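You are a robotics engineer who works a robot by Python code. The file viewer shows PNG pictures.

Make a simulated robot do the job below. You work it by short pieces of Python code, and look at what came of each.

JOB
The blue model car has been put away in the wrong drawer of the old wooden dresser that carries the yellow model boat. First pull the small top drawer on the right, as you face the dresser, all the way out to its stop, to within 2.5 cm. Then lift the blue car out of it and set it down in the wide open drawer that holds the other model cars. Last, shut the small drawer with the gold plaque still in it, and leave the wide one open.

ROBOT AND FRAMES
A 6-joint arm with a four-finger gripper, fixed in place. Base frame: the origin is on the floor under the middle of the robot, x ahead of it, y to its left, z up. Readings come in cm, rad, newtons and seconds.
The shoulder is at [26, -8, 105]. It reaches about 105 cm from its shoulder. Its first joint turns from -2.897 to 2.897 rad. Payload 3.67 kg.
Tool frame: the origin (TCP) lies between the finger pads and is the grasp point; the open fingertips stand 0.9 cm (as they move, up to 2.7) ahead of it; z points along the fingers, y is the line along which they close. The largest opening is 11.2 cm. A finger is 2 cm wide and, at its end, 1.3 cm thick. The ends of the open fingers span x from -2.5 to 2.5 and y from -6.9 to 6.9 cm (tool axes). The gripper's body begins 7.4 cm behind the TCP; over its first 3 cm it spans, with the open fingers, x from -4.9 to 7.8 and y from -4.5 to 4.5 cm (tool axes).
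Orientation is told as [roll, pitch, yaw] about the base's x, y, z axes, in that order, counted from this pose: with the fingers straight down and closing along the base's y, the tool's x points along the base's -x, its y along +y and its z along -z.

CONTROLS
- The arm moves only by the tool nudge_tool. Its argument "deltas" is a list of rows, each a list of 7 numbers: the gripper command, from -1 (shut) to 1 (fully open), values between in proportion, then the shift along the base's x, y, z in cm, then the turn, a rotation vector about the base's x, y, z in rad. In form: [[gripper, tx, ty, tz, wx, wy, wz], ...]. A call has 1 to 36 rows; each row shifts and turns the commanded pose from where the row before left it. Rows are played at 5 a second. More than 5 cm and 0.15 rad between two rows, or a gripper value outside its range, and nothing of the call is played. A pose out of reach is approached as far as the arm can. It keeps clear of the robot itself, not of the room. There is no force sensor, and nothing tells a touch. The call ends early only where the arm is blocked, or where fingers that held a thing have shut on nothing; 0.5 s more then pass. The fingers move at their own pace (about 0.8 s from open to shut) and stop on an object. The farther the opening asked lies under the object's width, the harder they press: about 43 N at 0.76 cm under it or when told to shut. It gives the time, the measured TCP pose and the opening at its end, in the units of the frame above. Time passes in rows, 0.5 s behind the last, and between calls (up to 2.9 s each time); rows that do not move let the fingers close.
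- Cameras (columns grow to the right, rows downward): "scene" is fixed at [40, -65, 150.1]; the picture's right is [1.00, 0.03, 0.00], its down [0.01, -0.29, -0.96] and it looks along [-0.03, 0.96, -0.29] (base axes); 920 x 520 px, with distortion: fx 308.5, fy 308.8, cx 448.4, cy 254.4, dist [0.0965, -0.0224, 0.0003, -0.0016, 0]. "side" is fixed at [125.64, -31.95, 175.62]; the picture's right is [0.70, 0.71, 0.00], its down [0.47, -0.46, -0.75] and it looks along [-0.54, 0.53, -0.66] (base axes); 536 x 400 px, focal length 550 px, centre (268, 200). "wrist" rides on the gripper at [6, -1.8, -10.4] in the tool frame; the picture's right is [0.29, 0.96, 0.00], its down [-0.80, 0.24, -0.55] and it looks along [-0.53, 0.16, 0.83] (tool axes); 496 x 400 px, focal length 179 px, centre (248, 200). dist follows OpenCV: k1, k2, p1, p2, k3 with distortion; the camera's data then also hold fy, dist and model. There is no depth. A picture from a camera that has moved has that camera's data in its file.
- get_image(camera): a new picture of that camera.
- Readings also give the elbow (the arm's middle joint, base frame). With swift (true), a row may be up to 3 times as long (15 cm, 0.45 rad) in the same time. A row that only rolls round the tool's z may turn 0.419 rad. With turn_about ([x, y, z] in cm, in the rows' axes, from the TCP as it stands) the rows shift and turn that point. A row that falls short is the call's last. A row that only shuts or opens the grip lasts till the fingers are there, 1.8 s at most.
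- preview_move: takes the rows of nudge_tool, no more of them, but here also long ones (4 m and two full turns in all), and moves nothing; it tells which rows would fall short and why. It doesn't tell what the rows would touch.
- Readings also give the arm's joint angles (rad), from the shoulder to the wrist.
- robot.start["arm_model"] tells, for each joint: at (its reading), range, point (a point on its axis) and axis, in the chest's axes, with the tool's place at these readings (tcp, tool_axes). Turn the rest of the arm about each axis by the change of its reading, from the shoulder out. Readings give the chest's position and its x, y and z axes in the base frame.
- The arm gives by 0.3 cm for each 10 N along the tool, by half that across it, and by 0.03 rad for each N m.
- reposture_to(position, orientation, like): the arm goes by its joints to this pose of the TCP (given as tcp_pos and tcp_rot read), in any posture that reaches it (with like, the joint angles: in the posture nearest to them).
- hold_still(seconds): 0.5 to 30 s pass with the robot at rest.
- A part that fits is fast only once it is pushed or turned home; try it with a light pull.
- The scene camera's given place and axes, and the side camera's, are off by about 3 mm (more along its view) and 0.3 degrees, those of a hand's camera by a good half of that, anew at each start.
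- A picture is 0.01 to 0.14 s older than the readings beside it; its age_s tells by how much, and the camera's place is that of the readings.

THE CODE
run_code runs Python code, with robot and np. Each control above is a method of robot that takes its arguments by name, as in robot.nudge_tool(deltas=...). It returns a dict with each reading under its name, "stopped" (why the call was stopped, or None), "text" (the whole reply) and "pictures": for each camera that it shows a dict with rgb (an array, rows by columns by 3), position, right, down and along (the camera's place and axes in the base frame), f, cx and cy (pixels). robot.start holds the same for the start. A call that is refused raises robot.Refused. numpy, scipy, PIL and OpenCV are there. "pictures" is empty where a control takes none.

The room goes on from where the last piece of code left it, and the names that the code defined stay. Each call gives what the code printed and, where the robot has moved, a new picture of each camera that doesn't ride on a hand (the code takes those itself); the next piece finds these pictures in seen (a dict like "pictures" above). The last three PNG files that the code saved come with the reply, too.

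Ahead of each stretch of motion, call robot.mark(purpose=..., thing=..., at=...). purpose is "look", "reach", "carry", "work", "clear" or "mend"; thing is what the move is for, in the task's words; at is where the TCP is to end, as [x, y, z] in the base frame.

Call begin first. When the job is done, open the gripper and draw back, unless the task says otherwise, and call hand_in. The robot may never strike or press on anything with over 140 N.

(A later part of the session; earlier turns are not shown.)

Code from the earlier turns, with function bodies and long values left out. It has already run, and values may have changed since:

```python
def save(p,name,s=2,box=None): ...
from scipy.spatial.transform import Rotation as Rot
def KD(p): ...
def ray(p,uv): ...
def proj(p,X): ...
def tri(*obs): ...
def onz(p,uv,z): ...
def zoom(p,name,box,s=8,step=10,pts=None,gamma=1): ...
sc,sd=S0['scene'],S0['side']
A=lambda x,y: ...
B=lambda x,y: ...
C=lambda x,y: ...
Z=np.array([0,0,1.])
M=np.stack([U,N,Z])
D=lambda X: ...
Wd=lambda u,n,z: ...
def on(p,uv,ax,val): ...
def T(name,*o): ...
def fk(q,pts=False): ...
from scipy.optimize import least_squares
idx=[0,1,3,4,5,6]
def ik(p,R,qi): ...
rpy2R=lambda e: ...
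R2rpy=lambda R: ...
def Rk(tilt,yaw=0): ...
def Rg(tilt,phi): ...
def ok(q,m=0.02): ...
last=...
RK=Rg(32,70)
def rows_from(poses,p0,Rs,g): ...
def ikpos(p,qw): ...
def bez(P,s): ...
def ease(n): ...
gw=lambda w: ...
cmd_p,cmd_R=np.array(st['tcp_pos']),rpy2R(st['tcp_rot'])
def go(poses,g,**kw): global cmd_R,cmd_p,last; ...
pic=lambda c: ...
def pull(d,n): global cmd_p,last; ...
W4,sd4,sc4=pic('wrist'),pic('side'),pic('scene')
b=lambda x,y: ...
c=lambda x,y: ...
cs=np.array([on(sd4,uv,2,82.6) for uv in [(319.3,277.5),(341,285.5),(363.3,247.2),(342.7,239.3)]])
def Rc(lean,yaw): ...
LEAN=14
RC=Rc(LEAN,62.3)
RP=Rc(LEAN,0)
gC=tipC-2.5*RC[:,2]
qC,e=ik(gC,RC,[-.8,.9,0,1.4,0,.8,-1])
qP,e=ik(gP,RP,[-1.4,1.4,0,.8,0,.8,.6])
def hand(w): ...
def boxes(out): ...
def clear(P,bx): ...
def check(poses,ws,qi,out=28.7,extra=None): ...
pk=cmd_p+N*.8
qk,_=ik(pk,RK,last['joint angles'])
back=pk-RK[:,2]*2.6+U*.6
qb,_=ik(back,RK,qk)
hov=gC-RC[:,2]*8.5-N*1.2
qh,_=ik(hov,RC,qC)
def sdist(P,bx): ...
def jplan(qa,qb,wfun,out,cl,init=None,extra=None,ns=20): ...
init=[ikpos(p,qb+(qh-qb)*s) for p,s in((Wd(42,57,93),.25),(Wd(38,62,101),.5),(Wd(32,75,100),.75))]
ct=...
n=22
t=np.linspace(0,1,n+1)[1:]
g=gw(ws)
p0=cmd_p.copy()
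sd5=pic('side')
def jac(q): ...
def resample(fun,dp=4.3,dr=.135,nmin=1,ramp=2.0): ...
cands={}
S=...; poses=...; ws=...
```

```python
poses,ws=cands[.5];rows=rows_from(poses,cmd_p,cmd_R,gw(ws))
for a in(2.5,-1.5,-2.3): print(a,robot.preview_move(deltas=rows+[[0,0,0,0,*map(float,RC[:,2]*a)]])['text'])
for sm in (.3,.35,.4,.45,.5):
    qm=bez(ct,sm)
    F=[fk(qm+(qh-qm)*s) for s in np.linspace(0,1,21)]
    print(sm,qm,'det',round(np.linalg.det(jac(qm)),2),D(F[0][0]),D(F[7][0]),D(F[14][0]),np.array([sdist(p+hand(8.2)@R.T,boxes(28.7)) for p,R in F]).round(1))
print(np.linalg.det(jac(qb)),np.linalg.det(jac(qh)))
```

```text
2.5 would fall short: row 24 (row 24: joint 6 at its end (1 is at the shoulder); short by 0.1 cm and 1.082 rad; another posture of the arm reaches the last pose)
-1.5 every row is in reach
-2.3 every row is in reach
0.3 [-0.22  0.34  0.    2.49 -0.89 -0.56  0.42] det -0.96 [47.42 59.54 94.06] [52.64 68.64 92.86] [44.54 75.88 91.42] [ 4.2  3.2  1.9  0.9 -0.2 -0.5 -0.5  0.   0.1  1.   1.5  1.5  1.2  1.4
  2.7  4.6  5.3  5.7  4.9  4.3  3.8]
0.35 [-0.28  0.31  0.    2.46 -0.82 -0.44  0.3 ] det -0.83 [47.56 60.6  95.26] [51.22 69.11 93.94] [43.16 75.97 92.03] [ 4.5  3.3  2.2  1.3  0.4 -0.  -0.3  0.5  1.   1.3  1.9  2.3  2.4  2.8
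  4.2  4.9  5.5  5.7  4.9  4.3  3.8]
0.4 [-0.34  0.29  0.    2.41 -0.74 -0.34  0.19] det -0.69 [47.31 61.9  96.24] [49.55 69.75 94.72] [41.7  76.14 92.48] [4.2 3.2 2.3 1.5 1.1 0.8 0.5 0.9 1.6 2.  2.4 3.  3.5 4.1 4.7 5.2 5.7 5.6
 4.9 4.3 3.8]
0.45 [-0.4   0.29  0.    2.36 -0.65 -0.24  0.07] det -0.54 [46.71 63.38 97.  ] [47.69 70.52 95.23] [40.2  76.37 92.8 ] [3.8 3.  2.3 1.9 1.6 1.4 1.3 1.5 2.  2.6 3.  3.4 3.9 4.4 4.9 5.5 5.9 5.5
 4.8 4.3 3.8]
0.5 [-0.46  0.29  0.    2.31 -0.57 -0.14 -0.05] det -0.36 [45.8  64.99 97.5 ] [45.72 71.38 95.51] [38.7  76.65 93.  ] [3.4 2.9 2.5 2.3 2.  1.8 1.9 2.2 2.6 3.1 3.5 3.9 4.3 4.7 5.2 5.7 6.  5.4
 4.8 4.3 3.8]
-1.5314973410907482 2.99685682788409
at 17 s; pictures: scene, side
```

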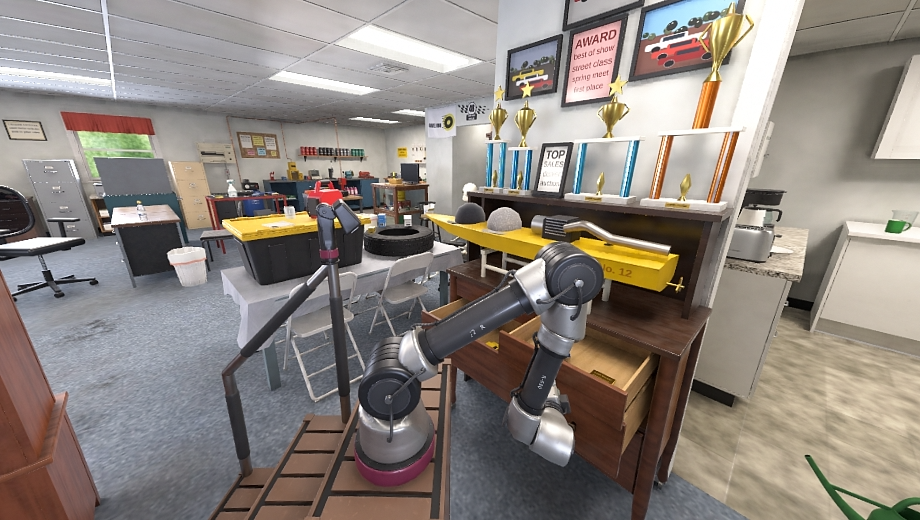

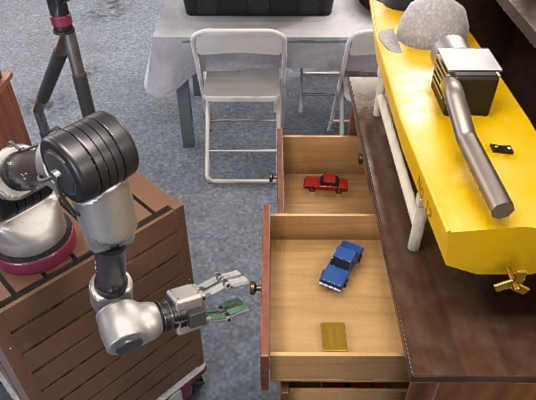

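```python
bx=boxes(28.7);S1=np.linspace(0,1,11);S2=np.linspace(0,1,13)[1:]
w1=lambda s:np.interp(s,[0,.45,1],[5.5,5.5,8.2])
Hs=[hand(w1(s)) for s in S1]+[hand(8.2)]*12
def parts(x):
    qm=np.zeros(7);qm[idx]=x[:6];c1=qb+(qm-qb)/3;c2=qb+(qm-qb)*2/3;c1[idx]+=x[6:12];c2[idx]+=x[12:];return [qb,c1,c2,qm]
def f(x):
    c_=parts(x);qm=c_[-1]
    Q=np.array([bez(c_,s) for s in S1]+[qm+(qh-qm)*s for s in S2]);F=[fk(q) for q in Q];P=np.array([a for a,_ in F])
    d=np.array([sdist(p+H@R.T,bx) for (p,R),H in zip(F,Hs)])
    cl=np.r_[np.interp(S1,[0,.4,1],[1.9,3.2,3.4]),[3.4]*12]
    return np.r_[x[6:]*2,np.diff(Q,axis=0).ravel()*3,np.diff(P,axis=0).ravel()*.35,np.diff(P,2,axis=0).ravel()*.5,3*np.maximum(0,cl-d),300*np.maximum(0,Q[:,3]-2.53),30*max(0,np.linalg.det(jac(qm))+.6)]
x=least_squares(f,np.r_[bez(ct,.42)[idx],np.zeros(12)],max_nfev=40,x_scale=.1,diff_step=None).x
c1=parts(x);qm=c1[-1];pm,Rm=fk(qm)
poses,S=resample(lambda s:fk(bez(c1,s)),dp=3.5,ramp=1.2);ws=w1(S)
check(poses,ws,qb)
print(robot.preview_move(deltas=rows_from(poses,cmd_p,cmd_R,gw(ws)))['text'])
for s in S2:
    p,R=fk(qm+(qh-qm)*s);print(D(p),clear(p+hand(8.2)@R.T,bx))
```

```text
[38.3 58.3 85.1] [-0.07  0.87  0.    2.51 -1.19 -1.43  0.98] 1.0 0.07 [(2.1, 'knobR'), (2.7, 'sfront')] wr (26.1, 'sfront') 
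[40.  58.2 85.5] [-0.05  0.82  0.    2.51 -1.18 -1.35  0.92] 1.7 0.12 [(2.5, 'knobR'), (2.7, 'sfront')] wr (26.3, 'sfront') 
[41.6 58.1 86.1] [-0.04  0.76  0.    2.52 -1.15 -1.27  0.86] 1.7 0.12 [(2.8, 'sfront'), (3.2, 'knobR')] wr (26.6, 'sfront') 
[43.2 58.  86.8] [-0.04  0.7   0.    2.52 -1.12 -1.19  0.79] 1.7 0.12 [(2.9, 'sfront'), (3.9, 'knobR')] wr (27.1, 'sfront') 
[44.7 57.9 87.7] [-0.04  0.64  0.    2.53 -1.08 -1.1   0.73] 1.7 0.12 [(2.9, 'sfront'), (4.9, 'knobR')] wr (27.6, 'sfront') 
[46.  57.9 88.8] [-0.06  0.58  0.    2.53 -1.03 -1.01  0.67] 1.7 0.12 [(3.0, 'sfront'), (5.2, 'sR')] wr (28.2, 'sfront') 
[47.2 58.1 90.1] [-0.09  0.51  0.    2.53 -0.96 -0.91  0.61] 1.8 0.12 [(3.1, 'sfront'), (4.5, 'sR')] wr (28.8, 'sfront') 
[48.  58.5 91.8] [-0.14  0.44  0.    2.52 -0.87 -0.79  0.54] 2.0 0.12 [(3.1, 'sfront'), (4.2, 'sR')] wr (29.4, 'sfront') 
[48.3 59.7 94.1] [-0.23  0.36  0.    2.5  -0.72 -0.64  0.47] 2.5 0.12 [(4.0, 'sfront'), (5.0, 'sR')] wr (29.9, 'sfront') 
[47.5 61.9 96.2] [-0.36  0.31  0.    2.44 -0.53 -0.46  0.41] 3.2 0.09 [(3.8, 'sfront'), (5.4, 'sR')] wr (29.8, 'sfront') 
[46.7 64.  97. ] [-0.43  0.3   0.    2.37 -0.4  -0.33  0.38] 2.4 0.06 [(4.0, 'sfront'), (5.2, 'sR')] wr (29.2, 'sfront') 
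[46.3 65.1 97.3] [-0.46  0.31  0.    2.33 -0.35 -0.27  0.37] 1.2 0.03 [(3.9, 'sfront'), (5.1, 'sR')] wr (28.9, 'sfront') 
every row is in reach
[46.54 66.78 96.61] [(3.6, 'sfront'), (4.2, 'sR')]
[46.46 68.41 95.97] [(3.4, 'sfront'), (4.0, 'sR')]
[46.03 69.97 95.33] [(3.5, 'sfront'), (3.8, 'sR')]
[45.26 71.46 94.7 ] [(3.8, 'sR'), (3.9, 'sfront')]
[44.14 72.88 94.1 ] [(4.1, 'sR'), (4.2, 'sfront')]
[42.69 74.21 93.52] [(4.7, 'sfront'), (4.9, 'sR')]
[40.92 75.47 93.  ] [(5.1, 'sfront'), (6.4, 'sR')]
[38.85 76.63 92.55] [(5.6, 'sfront'), (8.1, 'top')]
[36.52 77.69 92.19] [(6.1, 'sfront'), (6.7, 'top')]
[33.94 78.63 91.92] [(5.4, 'top'), (6.6, 'sfront')]
[31.16 79.43 91.78] [(4.5, 'top'), (6.8, 'boat')]
[28.21 80.09 91.77] [(3.8, 'top'), (5.5, 'boat')]
at 17 s; pictures: scene, side
```

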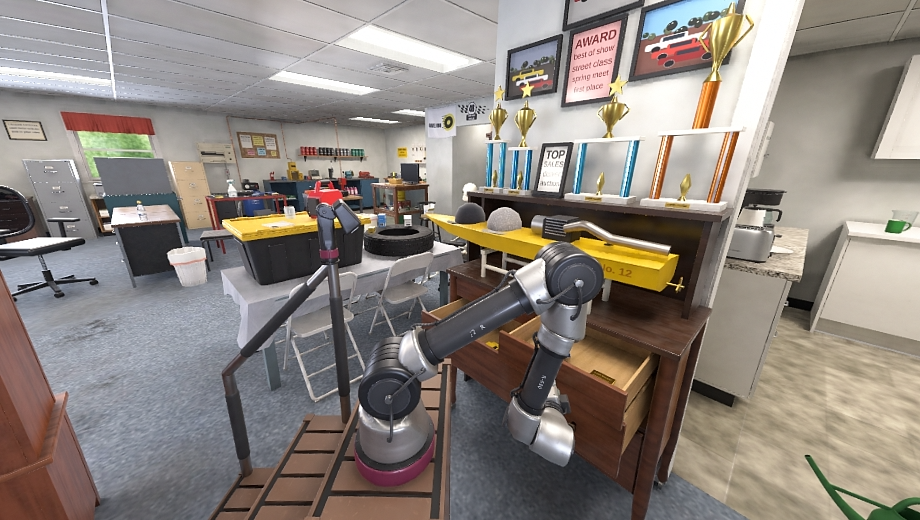

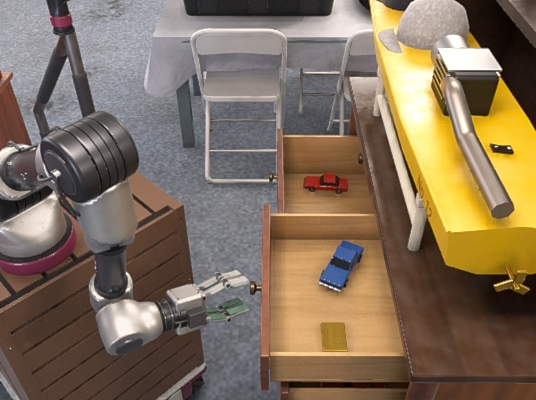

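```python
robot.mark(purpose='reach',thing='blue model car',at=list(map(float,gC)))
go(poses,gw(ws))
qa=np.array(last['joint angles'])
dmin=min(sdist(p+hand(8.2)@R.T,bx) for p,R in [fk(qa+(qh-qa)*s) for s in S2]);print(dmin)
if dmin>2.7 and not last['stopped']:
    last=robot.reposture_to(position=list(map(float,hov)),orientation=list(map(float,R2rpy(RC))),like=list(map(float,qh)))
    cmd_p,cmd_R=hov.copy(),RC
    print(last['text'],D(np.array(last['tcp_pos'])-hov))
W6,sd6,sc6=pic('wrist'),pic('side'),pic('scene')
zoom(W6,'a.png',(0,0,496,400),2,50,pts=proj(W6,cs@M))
zoom(W6,'b.png',(170,50,330,250),5,10,pts=proj(W6,cs@M),gamma=.8)
zoom(sd6,'c.png',(250,130,450,350),5,10,gamma=.8)
```

```text
t: 19.6
tcp_pos: [78.69, 13.44, 97.53]
tcp_rot: [0.124, -0.758, 0.413]
width: 8.22
joint angles: [-0.466, 0.298, 0.0, 2.328, -0.342, -0.264, 0.368]
elbow: [40.42, -0.68, 144.57]
joints allow a turn about the tool's z of: [2.618, -3.316]
chest position: [26.12, 0.05, 104.94]
chest axes: [[1.0, -0.0002, -0.0015], [0.0002, 1.0, -0.0001], [0.0015, 0.0001, 1.0]]
stopped None tcp [46.25 65.07 97.53] err [-0.02 -0.01  0.28] rot err mrad [-2.32 -0.49 -0.24]
3.6852772989528177
t: 22.7
tcp_pos: [76.56, 36.82, 91.74]
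tcp_rot: [0.005, -0.25, 1.875]
width: 8.22
joint angles: [-0.745, 0.754, 0.0, 1.377, 0.283, 0.923, -1.29]
elbow: [49.58, 13.61, 133.13]
chest position: [26.13, 0.14, 104.94]
chest axes: [[1.0, 0.0, -0.0016], [0.0, 1.0, -0.0009], [0.0016, 0.0009, 1.0]] [ 0.03  0.03 -0.03]
at 23 s; pictures: scene, side, a.png, b.png, c.png
```

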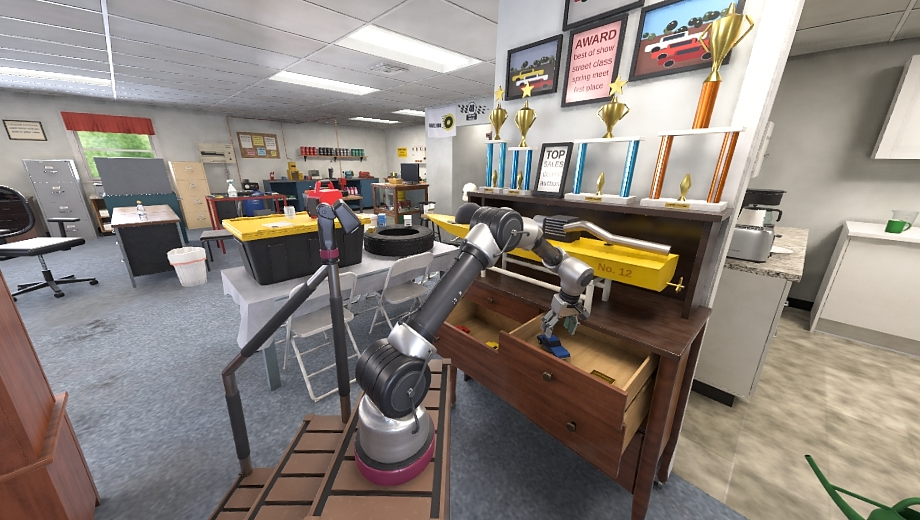

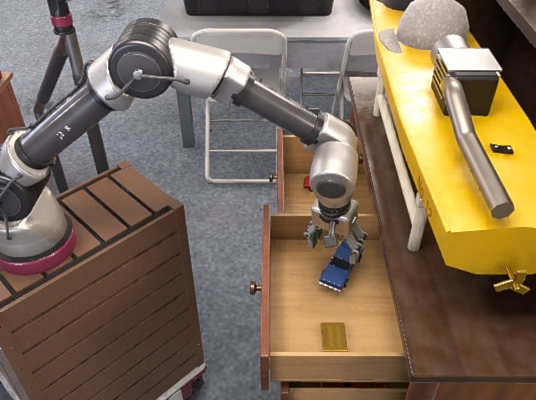

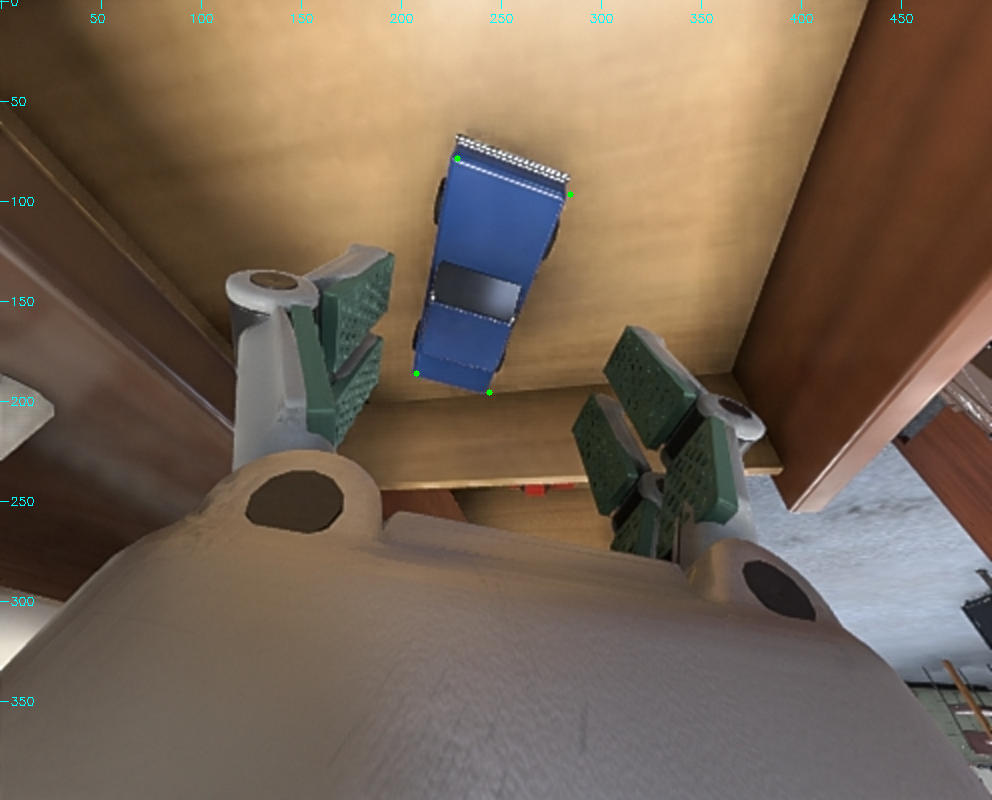

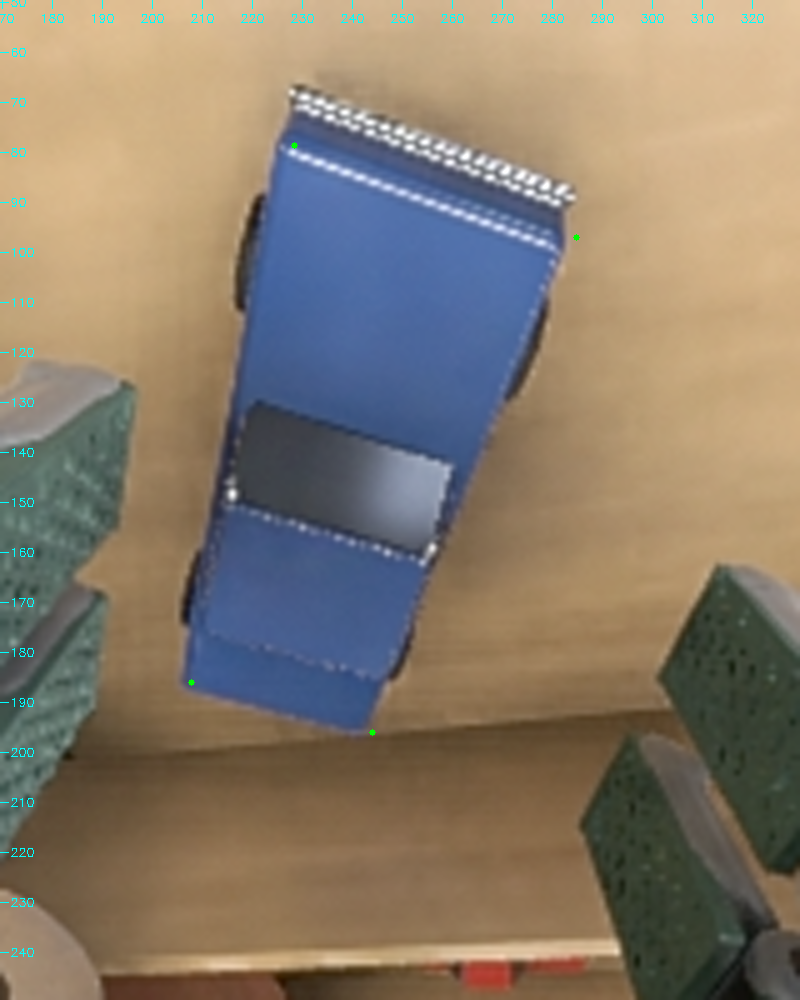

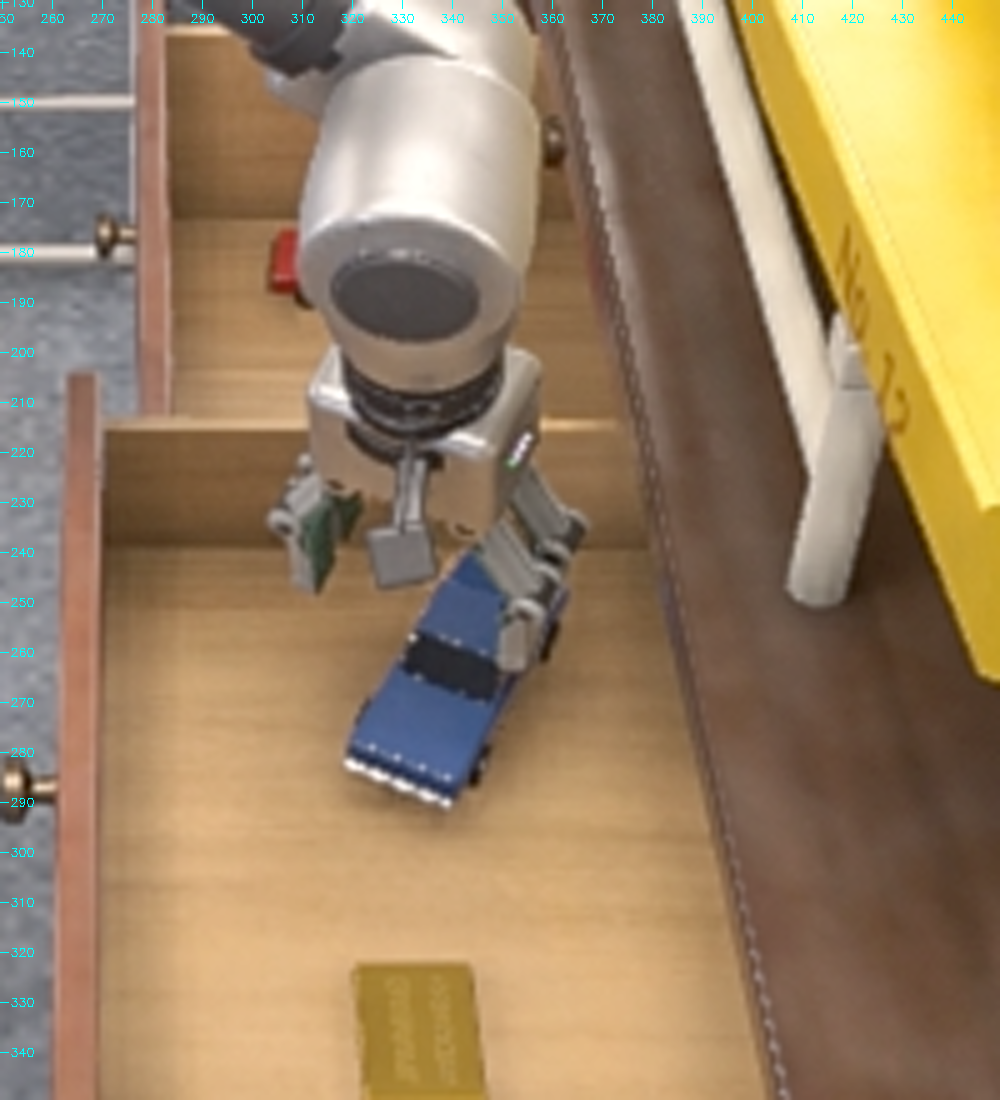

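```python
e=lambda x,y:(170+(x+.5)/5-.5,50+(y+.5)/5-.5)
cw=np.array([on(W6,e(*uv),2,82.6) for uv in [(563,250),(279,147),(182,686),(367,736)]]);print(cw,cw.mean(0))
ax=(cw[2]+cw[3]-cw[0]-cw[1])/2;print('len',np.linalg.norm(ax),np.degrees(np.arctan2(-ax[0],ax[1])),'w',np.linalg.norm(cw[1]-cw[0]),np.linalg.norm(cw[2]-cw[3]))
a_=ax/np.linalg.norm(ax)
print('wheels along',[round((on(W6,e(*uv),2,81.2)-cw.mean(0))@a_,1) for uv in [(257,195),(238,310),(195,550),(183,625),(548,305),(510,402),(412,625),(393,682)]])
T('floor corner front left',(W6,C(732,372)),(sd6,(270.3,239)))
T('roof fl',(W6,e(430,562)),(sd4,(332,255.3)))
T('roof fr',(W6,e(230,506)),(sd4,(350,261.3)))
zoom(sc6,'a.png',(525,320,585,370),16,5,pts=proj(sc6,cw@M),gamma=.8)
```

```text
[[30.56 77.22 82.6 ]
 [33.03 81.85 82.6 ]
 [21.25 88.22 82.6 ]
 [18.61 83.53 82.6 ]] [25.86 82.7  82.6 ]
len 13.453220719360491 61.866551955300956 w 5.2467378651763745 5.381511309997938
wheels along [np.float64(-5.4), np.float64(-3.2), np.float64(3.1), np.float64(5.7), np.float64(-5.3), np.float64(-3.2), np.float64(3.5), np.float64(5.8)]
floor corner front left [16.26 66.08 80.21] [0.08, 0.08]
roof fl [25.22 80.33 83.94] [0.18, 0.18]
roof fr [27.89 83.96 84.95] [0.12, 0.12]
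at 23 s; pictures: a.png
```

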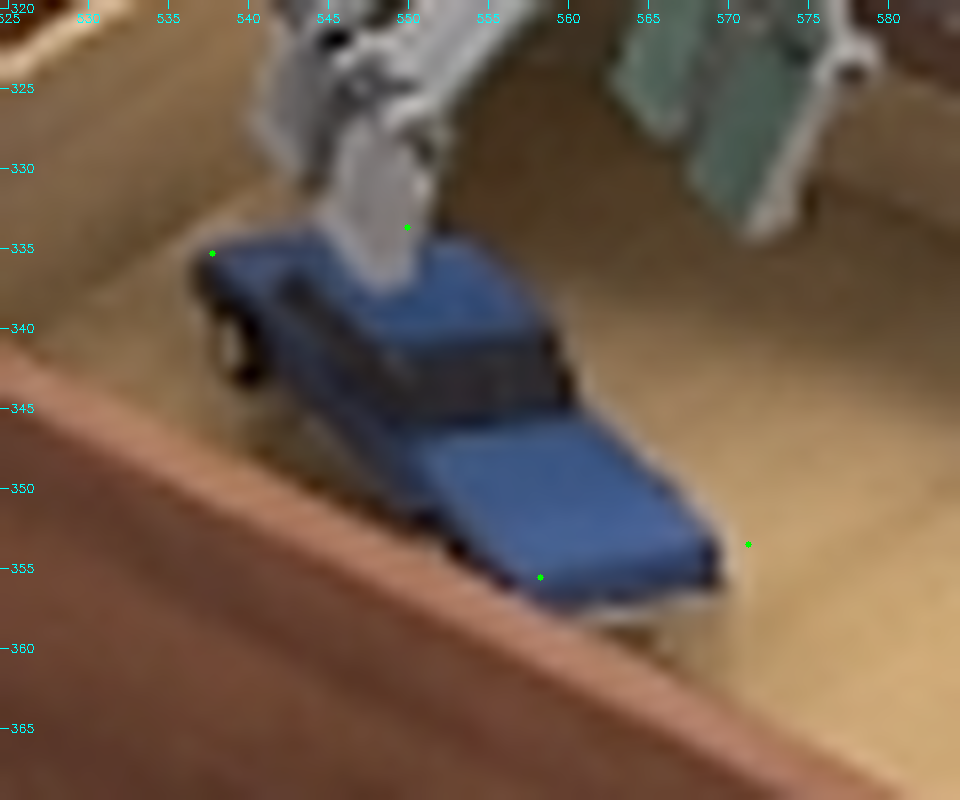

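```python
RC=Rc(LEAN,61.9)
tipC=Wd(25.9,82.62,81.2)+(RC[:,2]*[1,1,0])*.6
gC=tipC-2.5*RC[:,2]
p0=cmd_p.copy()
poses=[(bez([p0,gC-RC[:,2]*4.5,gC],s),RC) for s in ease(7)]
check(poses,8.2,qh)
go(poses+[(gC,RC)]*2,[gw(8.2)]*7+[-1,-1])
W7,sd7,sc7=pic('wrist'),pic('side'),pic('scene')
zoom(W7,'a.png',(0,0,496,400),2,50)
zoom(sc7,'b.png',(520,305,595,370),14,5,gamma=.8)
```

```text
[28.  80.4 91.1] [-0.75  0.77  0.    1.37  0.28  0.91 -1.28] 0.7 0.01 [(3.4, 'top'), (5.3, 'boat')] wr (11.3, 'boat') 
[27.8 80.8 90. ] [-0.75  0.8   0.    1.35  0.28  0.9  -1.28] 1.2 0.00 [(2.8, 'top'), (5.4, 'boat')] wr (10.8, 'boat') 
[27.4 81.3 88.6] [-0.76  0.82  0.    1.34  0.28  0.89 -1.28] 1.5 0.00 [(2.3, 'top'), (5.3, 'carc')] wr (10.4, 'boat') 
[27.1 81.8 87.1] [-0.77  0.85  0.    1.33  0.29  0.87 -1.28] 1.6 0.00 [(1.9, 'top'), (4.5, 'sfloor')] wr (9.9, 'boat') 
[26.7 82.1 85.6] [-0.77  0.88  0.    1.32  0.29  0.85 -1.28] 1.6 0.00 [(2.4, 'top'), (3.0, 'sfloor')] wr (9.6, 'boat') 
[26.5 82.3 84.4] [-0.77  0.9   0.    1.31  0.29  0.84 -1.28] 1.3 0.00 [(1.8, 'sfloor'), (2.7, 'top')] wr (9.4, 'boat') 
[26.3 82.4 83.6] [-0.78  0.91  0.    1.31  0.3   0.83 -1.28] 0.8 0.00 [(1.0, 'sfloor'), (2.8, 'top')] wr (9.3, 'boat') 
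t: 25.7
tcp_pos: [76.77, 39.78, 83.82]
tcp_rot: [0.001, -0.244, 1.867]
width: 5.42
joint angles: [-0.775, 0.904, 0.0, 1.318, 0.298, 0.826, -1.286]
elbow: [51.37, 17.25, 127.99]
joints allow a turn about the tool's z of: [4.189, -1.745]
chest position: [26.13, 0.16, 104.94]
chest axes: [[1.0, 0.0, -0.0016], [0.0, 1.0, -0.001], [0.0016, 0.001, 1.0]]
stopped None tcp [26.3  82.37 83.82] err [-0.01 -0.04  0.19] rot err mrad [-0.61  0.83 -0.26]
at 26 s; pictures: scene, side, a.png, b.png
```

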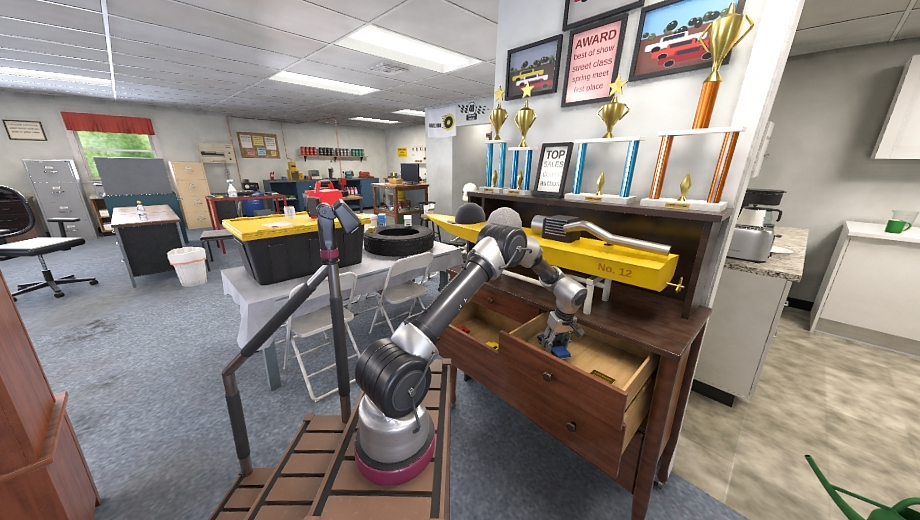

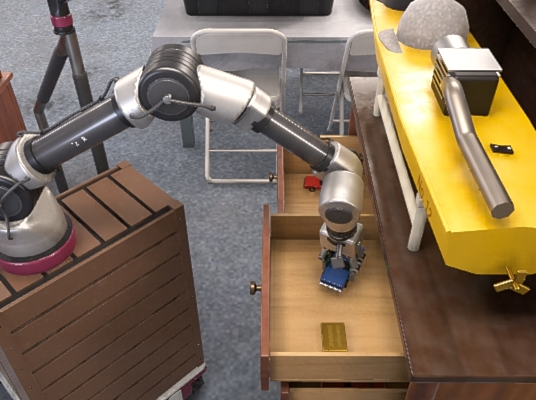

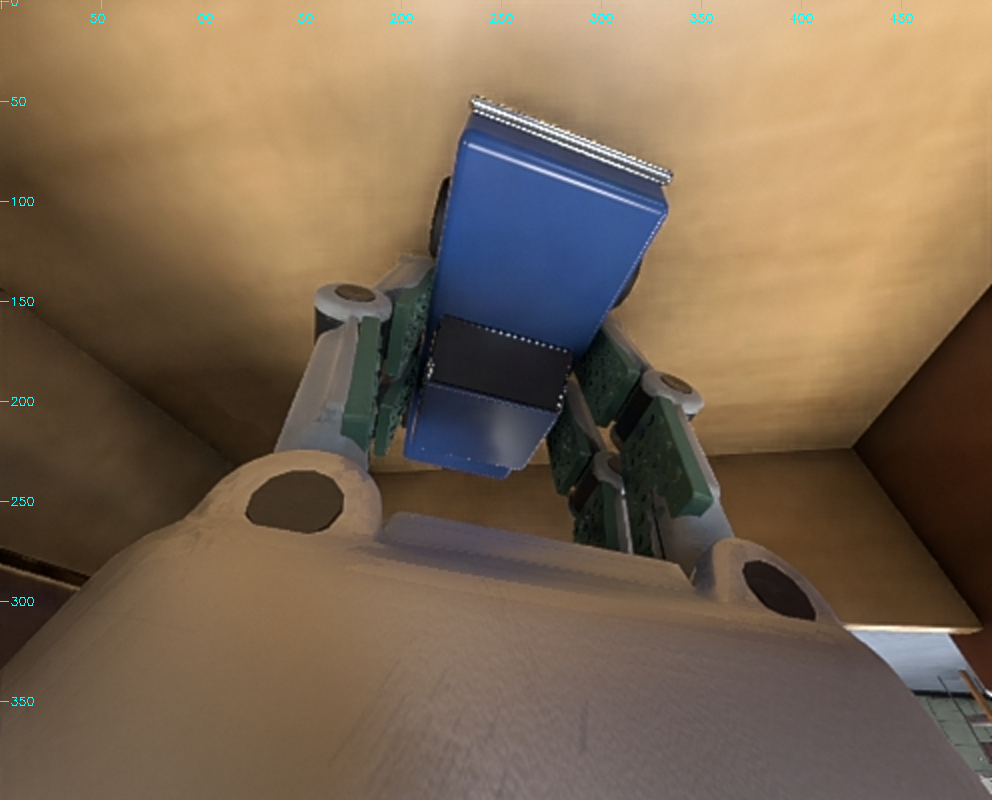

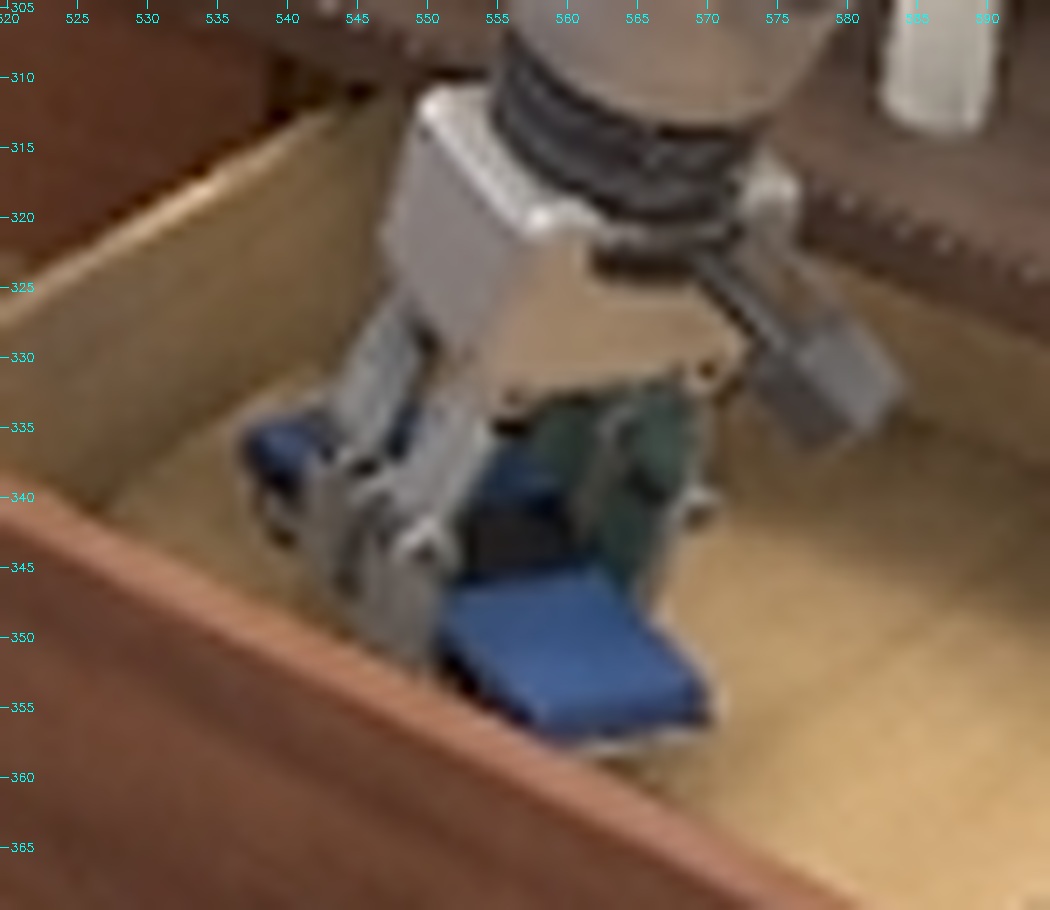

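```python
from scipy.interpolate import BSpline
pG=np.array(last['tcp_pos'])
a3=M.T@a_;b3=np.cross(Z,a3);cc=Wd(25.9,82.62,80.2)
carW=np.array([cc+a3*l+b3*w+Z*h for l in np.linspace(-7.2,7.2,7) for w in(-2.9,0,2.9) for h in(0,2.6)]+[cc+a3*l+b3*w+Z*4 for l in(-.5,3.5) for w in(-2.2,2.2)])
carT=(carW-pG)@RC
def bsp(P):
    P=np.array(P);n=len(P);k=3;return BSpline(np.r_[[0]*k,np.linspace(0,1,n-k+1),[1]*k],P,k)
gP=Wd(-17.1,83.4,64.0)
hP=Wd(-17.1,81.8,71.5)
sp=bsp([np.r_[cmd_p,61.9],np.r_[Wd(26.8,81.6,89),61.9],np.r_[Wd(27,78.5,97.5),59],np.r_[Wd(16,77,98.5),38],np.r_[Wd(0,77,97.5),10],np.r_[Wd(-14.5,78.5,88),0],np.r_[Wd(-17.1,80.2,77.5),0],np.r_[hP,0]])
fun=lambda s:(sp(s)[:3],Rc(LEAN,sp(s)[3]))
poses,S=resample(fun,dp=3.6,dr=.13,ramp=2.5)
check(poses,5.4,qC,extra=carT)
print(len(poses),robot.preview_move(deltas=rows_from(poses+[(gP,RP)],cmd_p,cmd_R,-1))['text'])
print(clear(gP+np.r_[hand(7.6),carT]@RP.T,bx),ik(gP,RP,qP))
```

```text
[26.4 82.2 84.8] [-0.78  0.89  0.    1.32  0.29  0.84 -1.28] 1.2 0.00 [(1.0, 'sfloor'), (1.3, 'sL')] wr (9.5, 'boat') 
[26.6 81.8 87. ] [-0.77  0.85  0.    1.33  0.29  0.86 -1.27] 2.3 0.00 [(1.4, 'sL'), (3.2, 'top')] wr (9.9, 'boat') 
[26.6 80.9 90.4] [-0.77  0.79  0.    1.36  0.28  0.9  -1.24] 3.5 0.02 [(1.5, 'sL'), (2.9, 'top')] wr (10.9, 'boat') 
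[26.1 79.8 93.7] [-0.78  0.72  0.    1.4   0.26  0.91 -1.18] 3.5 0.04 [(1.2, 'sL'), (3.7, 'top')] wr (12.2, 'boat') 
[24.3 78.6 96.4] [-0.82  0.65  0.    1.45  0.25  0.91 -1.06] 3.4 0.08 [(3.3, 'sL'), (4.5, 'top')] wr (13.7, 'boat') 
[21.2 77.9 97.7] [-0.87  0.6   0.    1.5   0.22  0.87 -0.88] 3.5 0.11 [(4.6, 'sL'), (5.0, 'top')] wr (15.0, 'boat') 
[17.8 77.4 98.1] [-0.94  0.58  0.    1.54  0.18  0.83 -0.68] 3.5 0.11 [(5.0, 'sL'), (5.2, 'top')] wr (15.9, 'boat') 
[14.3 77.2 98.2] [-1.01  0.57  0.    1.56  0.13  0.79 -0.47] 3.5 0.11 [(5.0, 'sL'), (5.1, 'top')] wr (16.5, 'boat') 
[10.8 77.1 98. ] [-1.08  0.58  0.    1.57  0.08  0.76 -0.27] 3.5 0.11 [(4.9, 'sL'), (5.0, 'top')] wr (16.9, 'boat') 
[ 7.3 77.1 97.7] [-1.14  0.59  0.    1.56  0.02  0.75 -0.06] 3.5 0.10 [(4.9, 'top'), (5.1, 'sL')] wr (17.2, 'boat') 
[ 3.9 77.1 97.1] [-1.2   0.62  0.    1.54 -0.04  0.74  0.12] 3.5 0.09 [(4.7, 'top'), (7.2, 'sL')] wr (17.3, 'boat') 
[ 0.5 77.2 96.2] [-1.26  0.65  0.    1.51 -0.08  0.74  0.29] 3.5 0.08 [(4.6, 'top'), (7.8, 'carc')] wr (17.3, 'boat') 
[-2.7 77.4 94.9] [-1.3   0.7   0.    1.47 -0.12  0.75  0.43] 3.5 0.07 [(4.5, 'top'), (7.5, 'carc')] wr (17.2, 'boat') 
[-5.8 77.7 93.2] [-1.35  0.75  0.    1.42 -0.15  0.76  0.54] 3.5 0.05 [(4.4, 'top'), (6.7, 'knobL')] wr (17.0, 'boat') 
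[-8.6 78.  91.3] [-1.38  0.81  0.    1.36 -0.17  0.76  0.63] 3.5 0.04 [(4.1, 'top'), (5.3, 'knobL')] wr (16.7, 'boat') 
[-11.1  78.4  88.9] [-1.41  0.88  0.    1.3  -0.19  0.77  0.71] 3.5 0.03 [(4.4, 'knobL'), (4.5, 'top')] wr (16.4, 'boat') 
[-13.3  78.8  86.2] [-1.43  0.95  0.    1.24 -0.2   0.77  0.76] 3.5 0.02 [(3.9, 'knobL'), (5.3, 'wfront')] wr (15.9, 'boat') 
[-14.9  79.3  83.2] [-1.45  1.02  0.    1.17 -0.21  0.76  0.79] 3.5 0.01 [(3.0, 'wfront'), (3.4, 'knobL')] wr (15.4, 'boat') 
[-16.1  79.9  79.9] [-1.46  1.1   0.    1.11 -0.22  0.76  0.81] 3.5 0.01 [(2.8, 'wfront'), (4.6, 'knobL')] wr (15.2, 'boat') 
[-16.8  80.6  76.6] [-1.46  1.18  0.    1.04 -0.22  0.75  0.82] 3.5 0.00 [(3.4, 'wfront'), (4.8, 'carc')] wr (15.6, 'boat') 
[-17.   81.2  74. ] [-1.46  1.23  0.    0.98 -0.22  0.75  0.82] 2.6 0.00 [(3.8, 'wfront'), (4.2, 'carc')] wr (15.2, 'top') 
[-17.1  81.6  72.3] [-1.45  1.28  0.    0.94 -0.22  0.75  0.82] 1.7 0.00 [(2.3, 'wfront'), (3.7, 'carc')] wr (14.4, 'top') 
[-17.1  81.8  71.5] [-1.45  1.3   0.    0.92 -0.22  0.75  0.81] 0.9 0.00 [(1.7, 'wfront'), (3.5, 'carc')] wr (14.0, 'top') 
23 every row is in reach
[(1.7, 'red'), (1.7, 'yellow')] (array([-1.44,  1.51,  0.  ,  0.66, -0.21,  0.79,  0.79]), np.float64(2.0922360267693208e-13))
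at 26 s; pictures: scene, side
```

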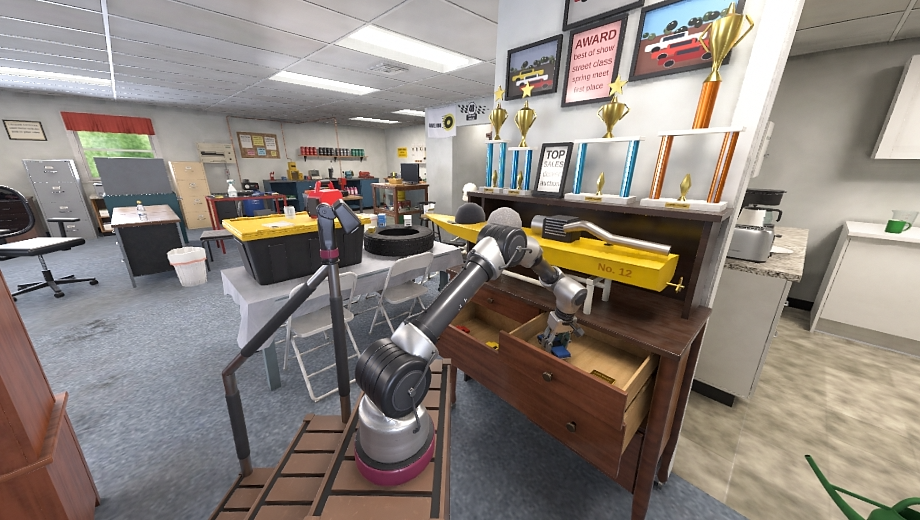

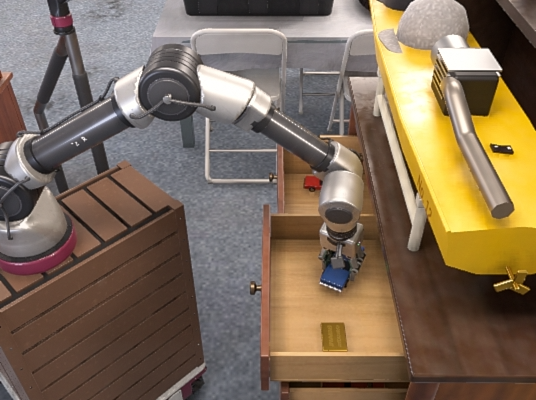

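```python
gP=Wd(-17.1,83.8,64.0)
hP=Wd(-17.1,83.2,70.5)
sp=bsp([np.r_[cmd_p,61.9],np.r_[Wd(27.6,81.7,89),61.9],np.r_[Wd(29,78.5,98),59],np.r_[Wd(16,77,98),38],np.r_[Wd(0,77,97),10],np.r_[Wd(-14.5,78.7,88),0],np.r_[Wd(-17.1,81.2,77),0],np.r_[hP,0]])
poses,S=resample(fun,dp=3.6,dr=.13,ramp=2.5)
ds=np.array([sdist(p+np.r_[hand(5.4),carT]@R.T,bx) for p,R in poses]);print(ds)
assert ds[2:].min()>2
robot.mark(purpose='carry',thing='blue model car to the wide open drawer',at=list(map(float,gP)))
go(poses,-1)
W8,sd8,sc8=pic('wrist'),pic('side'),pic('scene')
foot=np.array([Wd(-17.1+a,84.2+b_,60.4) for a in(-2.7,2.7) for b_ in(-7,7)])
zoom(W8,'a.png',(0,0,496,400),2,50,pts=proj(W8,foot))
zoom(sd8,'b.png',(260,100,390,240),7,10,gamma=.8)
```

```text
[1.01 1.92 2.42 2.41 3.33 4.45 4.77 4.73 4.59 4.33 4.74 4.64 4.55 4.4
 4.16 4.   3.9  3.25 3.04 3.77 3.56 2.87 2.38 2.13]
t: 31.1
tcp_pos: [46.65, 70.95, 70.58]
tcp_rot: [0.004, -0.245, 0.783]
width: 5.42
joint angles: [-1.442, 1.344, 0.0, 0.834, -0.209, 0.775, 0.792]
elbow: [31.51, 33.99, 110.51]
joints allow a turn about the tool's z of: [2.094, -3.665]
chest position: [26.18, 0.18, 104.99]
chest axes: [[1.0, 0.0, -0.0012], [0.0, 1.0, -0.002], [0.0012, 0.002, 1.0]]
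stopped None tcp [-17.04  83.19  70.58] err [ 0.06 -0.01  0.08] rot err mrad [ 3.21  2.28 -3.17]
at 31 s; pictures: scene, side, a.png, b.png
```

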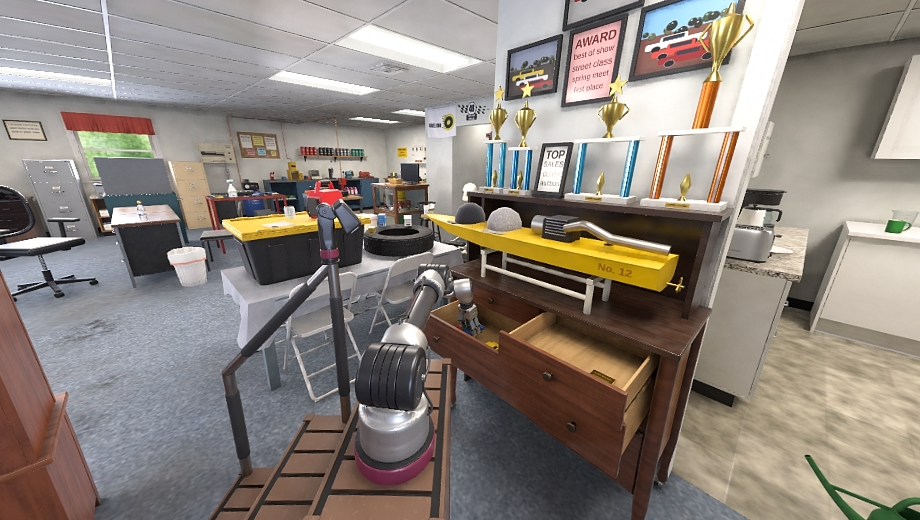

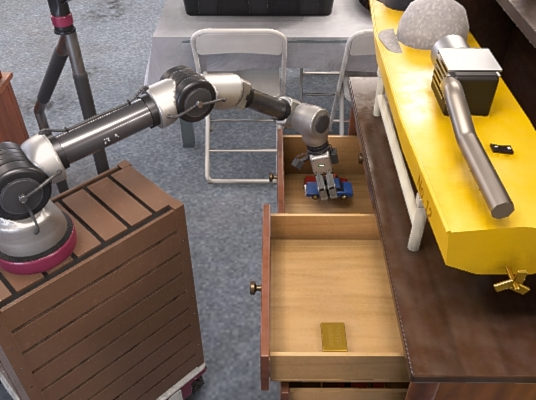

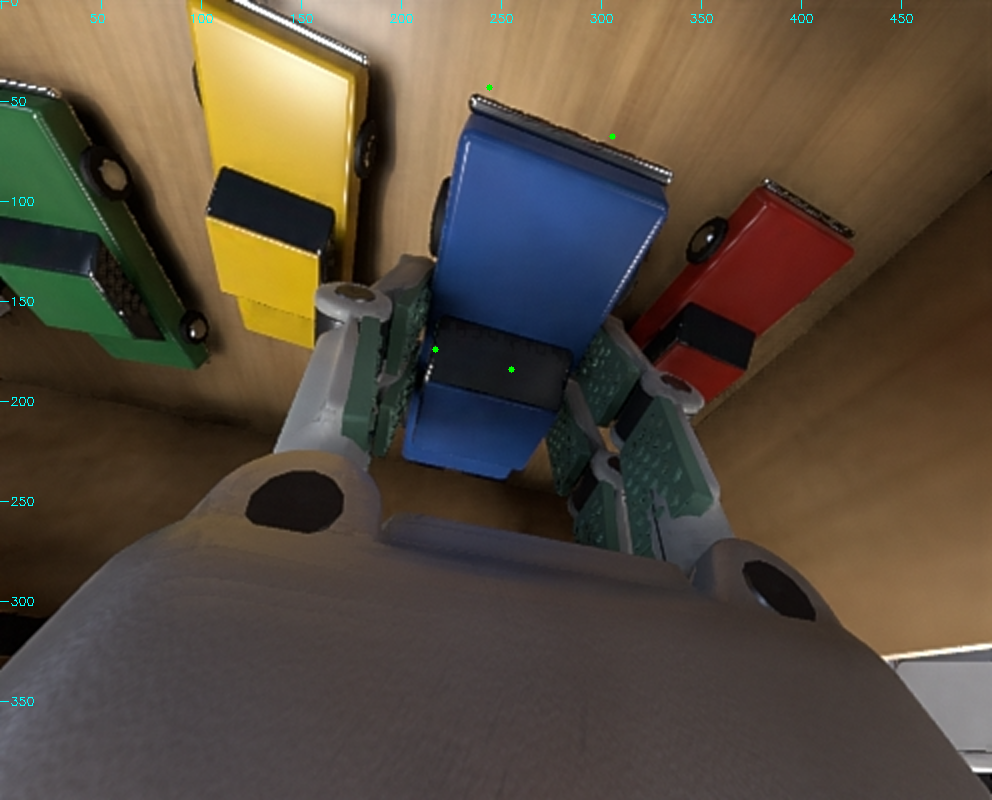

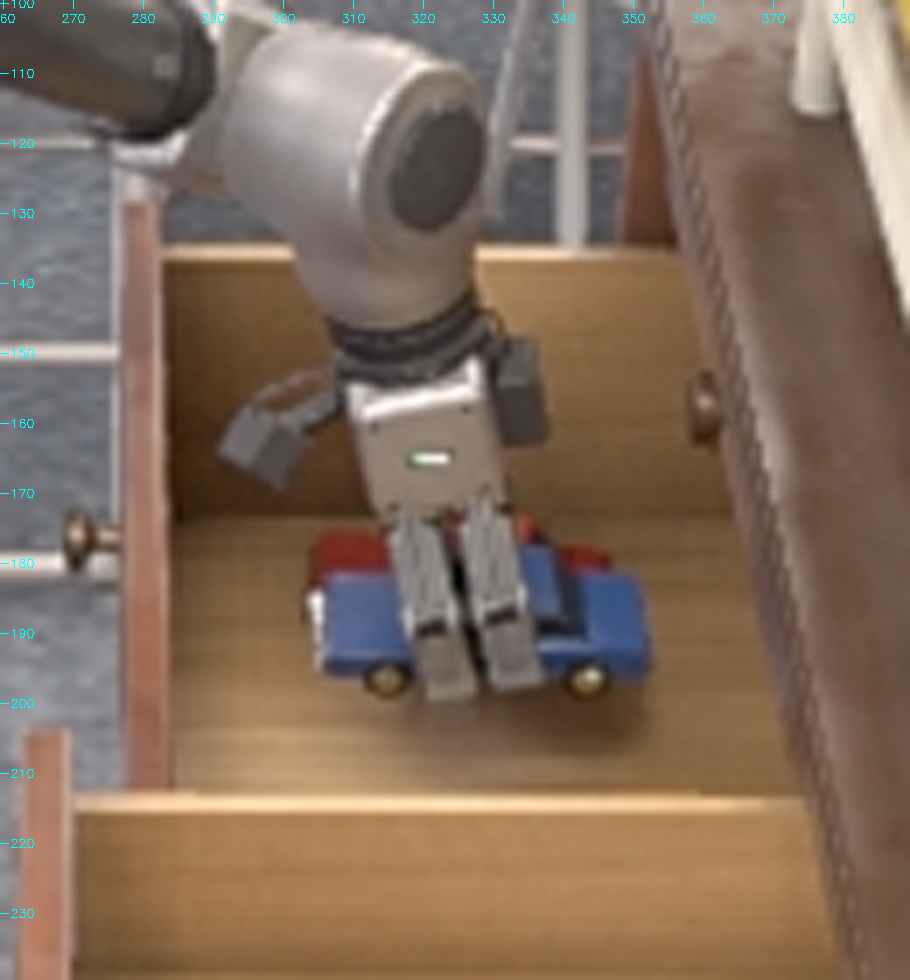

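```python
k=lambda x,y:(280+(x+.5)/8-.5,160+(y+.5)/8-.5)
T('yellow roof front R',(W8,C(207,211)),(sd,k(407,538)))
T('yellow roof front L',(W8,C(321,254)),(sd,k(407,455)))
T('yellow hood front L',(W8,C(356,74)),(sd,k(242,476)))
T('red hood front R',(W8,C(765,196)),(sd,k(197,203)))
T('red hood front L',(W8,C(853,252)),(sd,k(207,128)))
T('red wheel',(W8,C(706,240)),(sd,k(257,236)))
T('red roof front L',(W8,C(748,371)),(sd,k(356,106)))
for z in (60,60.5,61): print(z,on(W8,C(940,212),2,z),on(sd,(300,173),2,z))
print('hood height at grasp',[on(W7,C(*uv),2,82.6) for uv in[(458,138),(668,212)]])
```

```text
yellow roof front R [-4.55 83.65 64.37] [0.01, 0.01]
yellow roof front L [-9.   84.03 64.41] [0.05, 0.05]
yellow hood front L [-9.88 77.96 62.45] [0.02, 0.02]
red hood front R [-26.29  77.01  62.29] [0.01, 0.01]
red hood front L [-33.08  77.87  60.82] [0.08, 0.08]
red wheel [-26.2   79.58  60.65] [0.05, 0.05]
red roof front L [-30.63  83.71  64.14] [0.19, 0.19]
60 [-35.79  75.49  60.  ] [-35.45  76.1   60.  ]
60.5 [-35.25  75.48  60.5 ] [-34.81  76.06  60.5 ]
61 [-34.72  75.46  61.  ] [-34.18  76.01  61.  ]
hood height at grasp [array([32.95, 81.85, 82.6 ]), array([30.5 , 77.13, 82.6 ])]
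at 31 s; pictures: none, as the robot has not moved
```

```python
gP=Wd(-17.7,83.7,63.55)
p0=cmd_p.copy()
t=np.linspace(0,1,8)[1:];S=np.array([.12,.34,.58,.77,.9,.97,1])
go([(p0+(gP-p0)*s,RP) for s in S],-1)
W9,sd9=pic('wrist'),pic('side')
zoom(W9,'a.png',(0,0,496,400),2,50)
zoom(sd9,'b.png',(270,140,380,230),9,10,gamma=.8)
```

```text
t: 32.9
tcp_pos: [46.54, 71.81, 63.92]
tcp_rot: [0.005, -0.242, 0.785]
width: 5.42
joint angles: [-1.443, 1.52, 0.0, 0.627, -0.202, 0.806, 0.785]
elbow: [31.42, 34.07, 103.01]
joints allow a turn about the tool's z of: [2.094, -3.665]
chest position: [26.17, 0.14, 105.0]
chest axes: [[1.0, 0.0, -0.0011], [0.0, 1.0, -0.0016], [0.0011, 0.0016, 1.0]]
stopped None tcp [-17.72  83.72  63.92] err [-0.02  0.02  0.37] rot err mrad [ 1.77  5.09 -0.94]
at 33 s; pictures: scene, side, a.png, b.png
```

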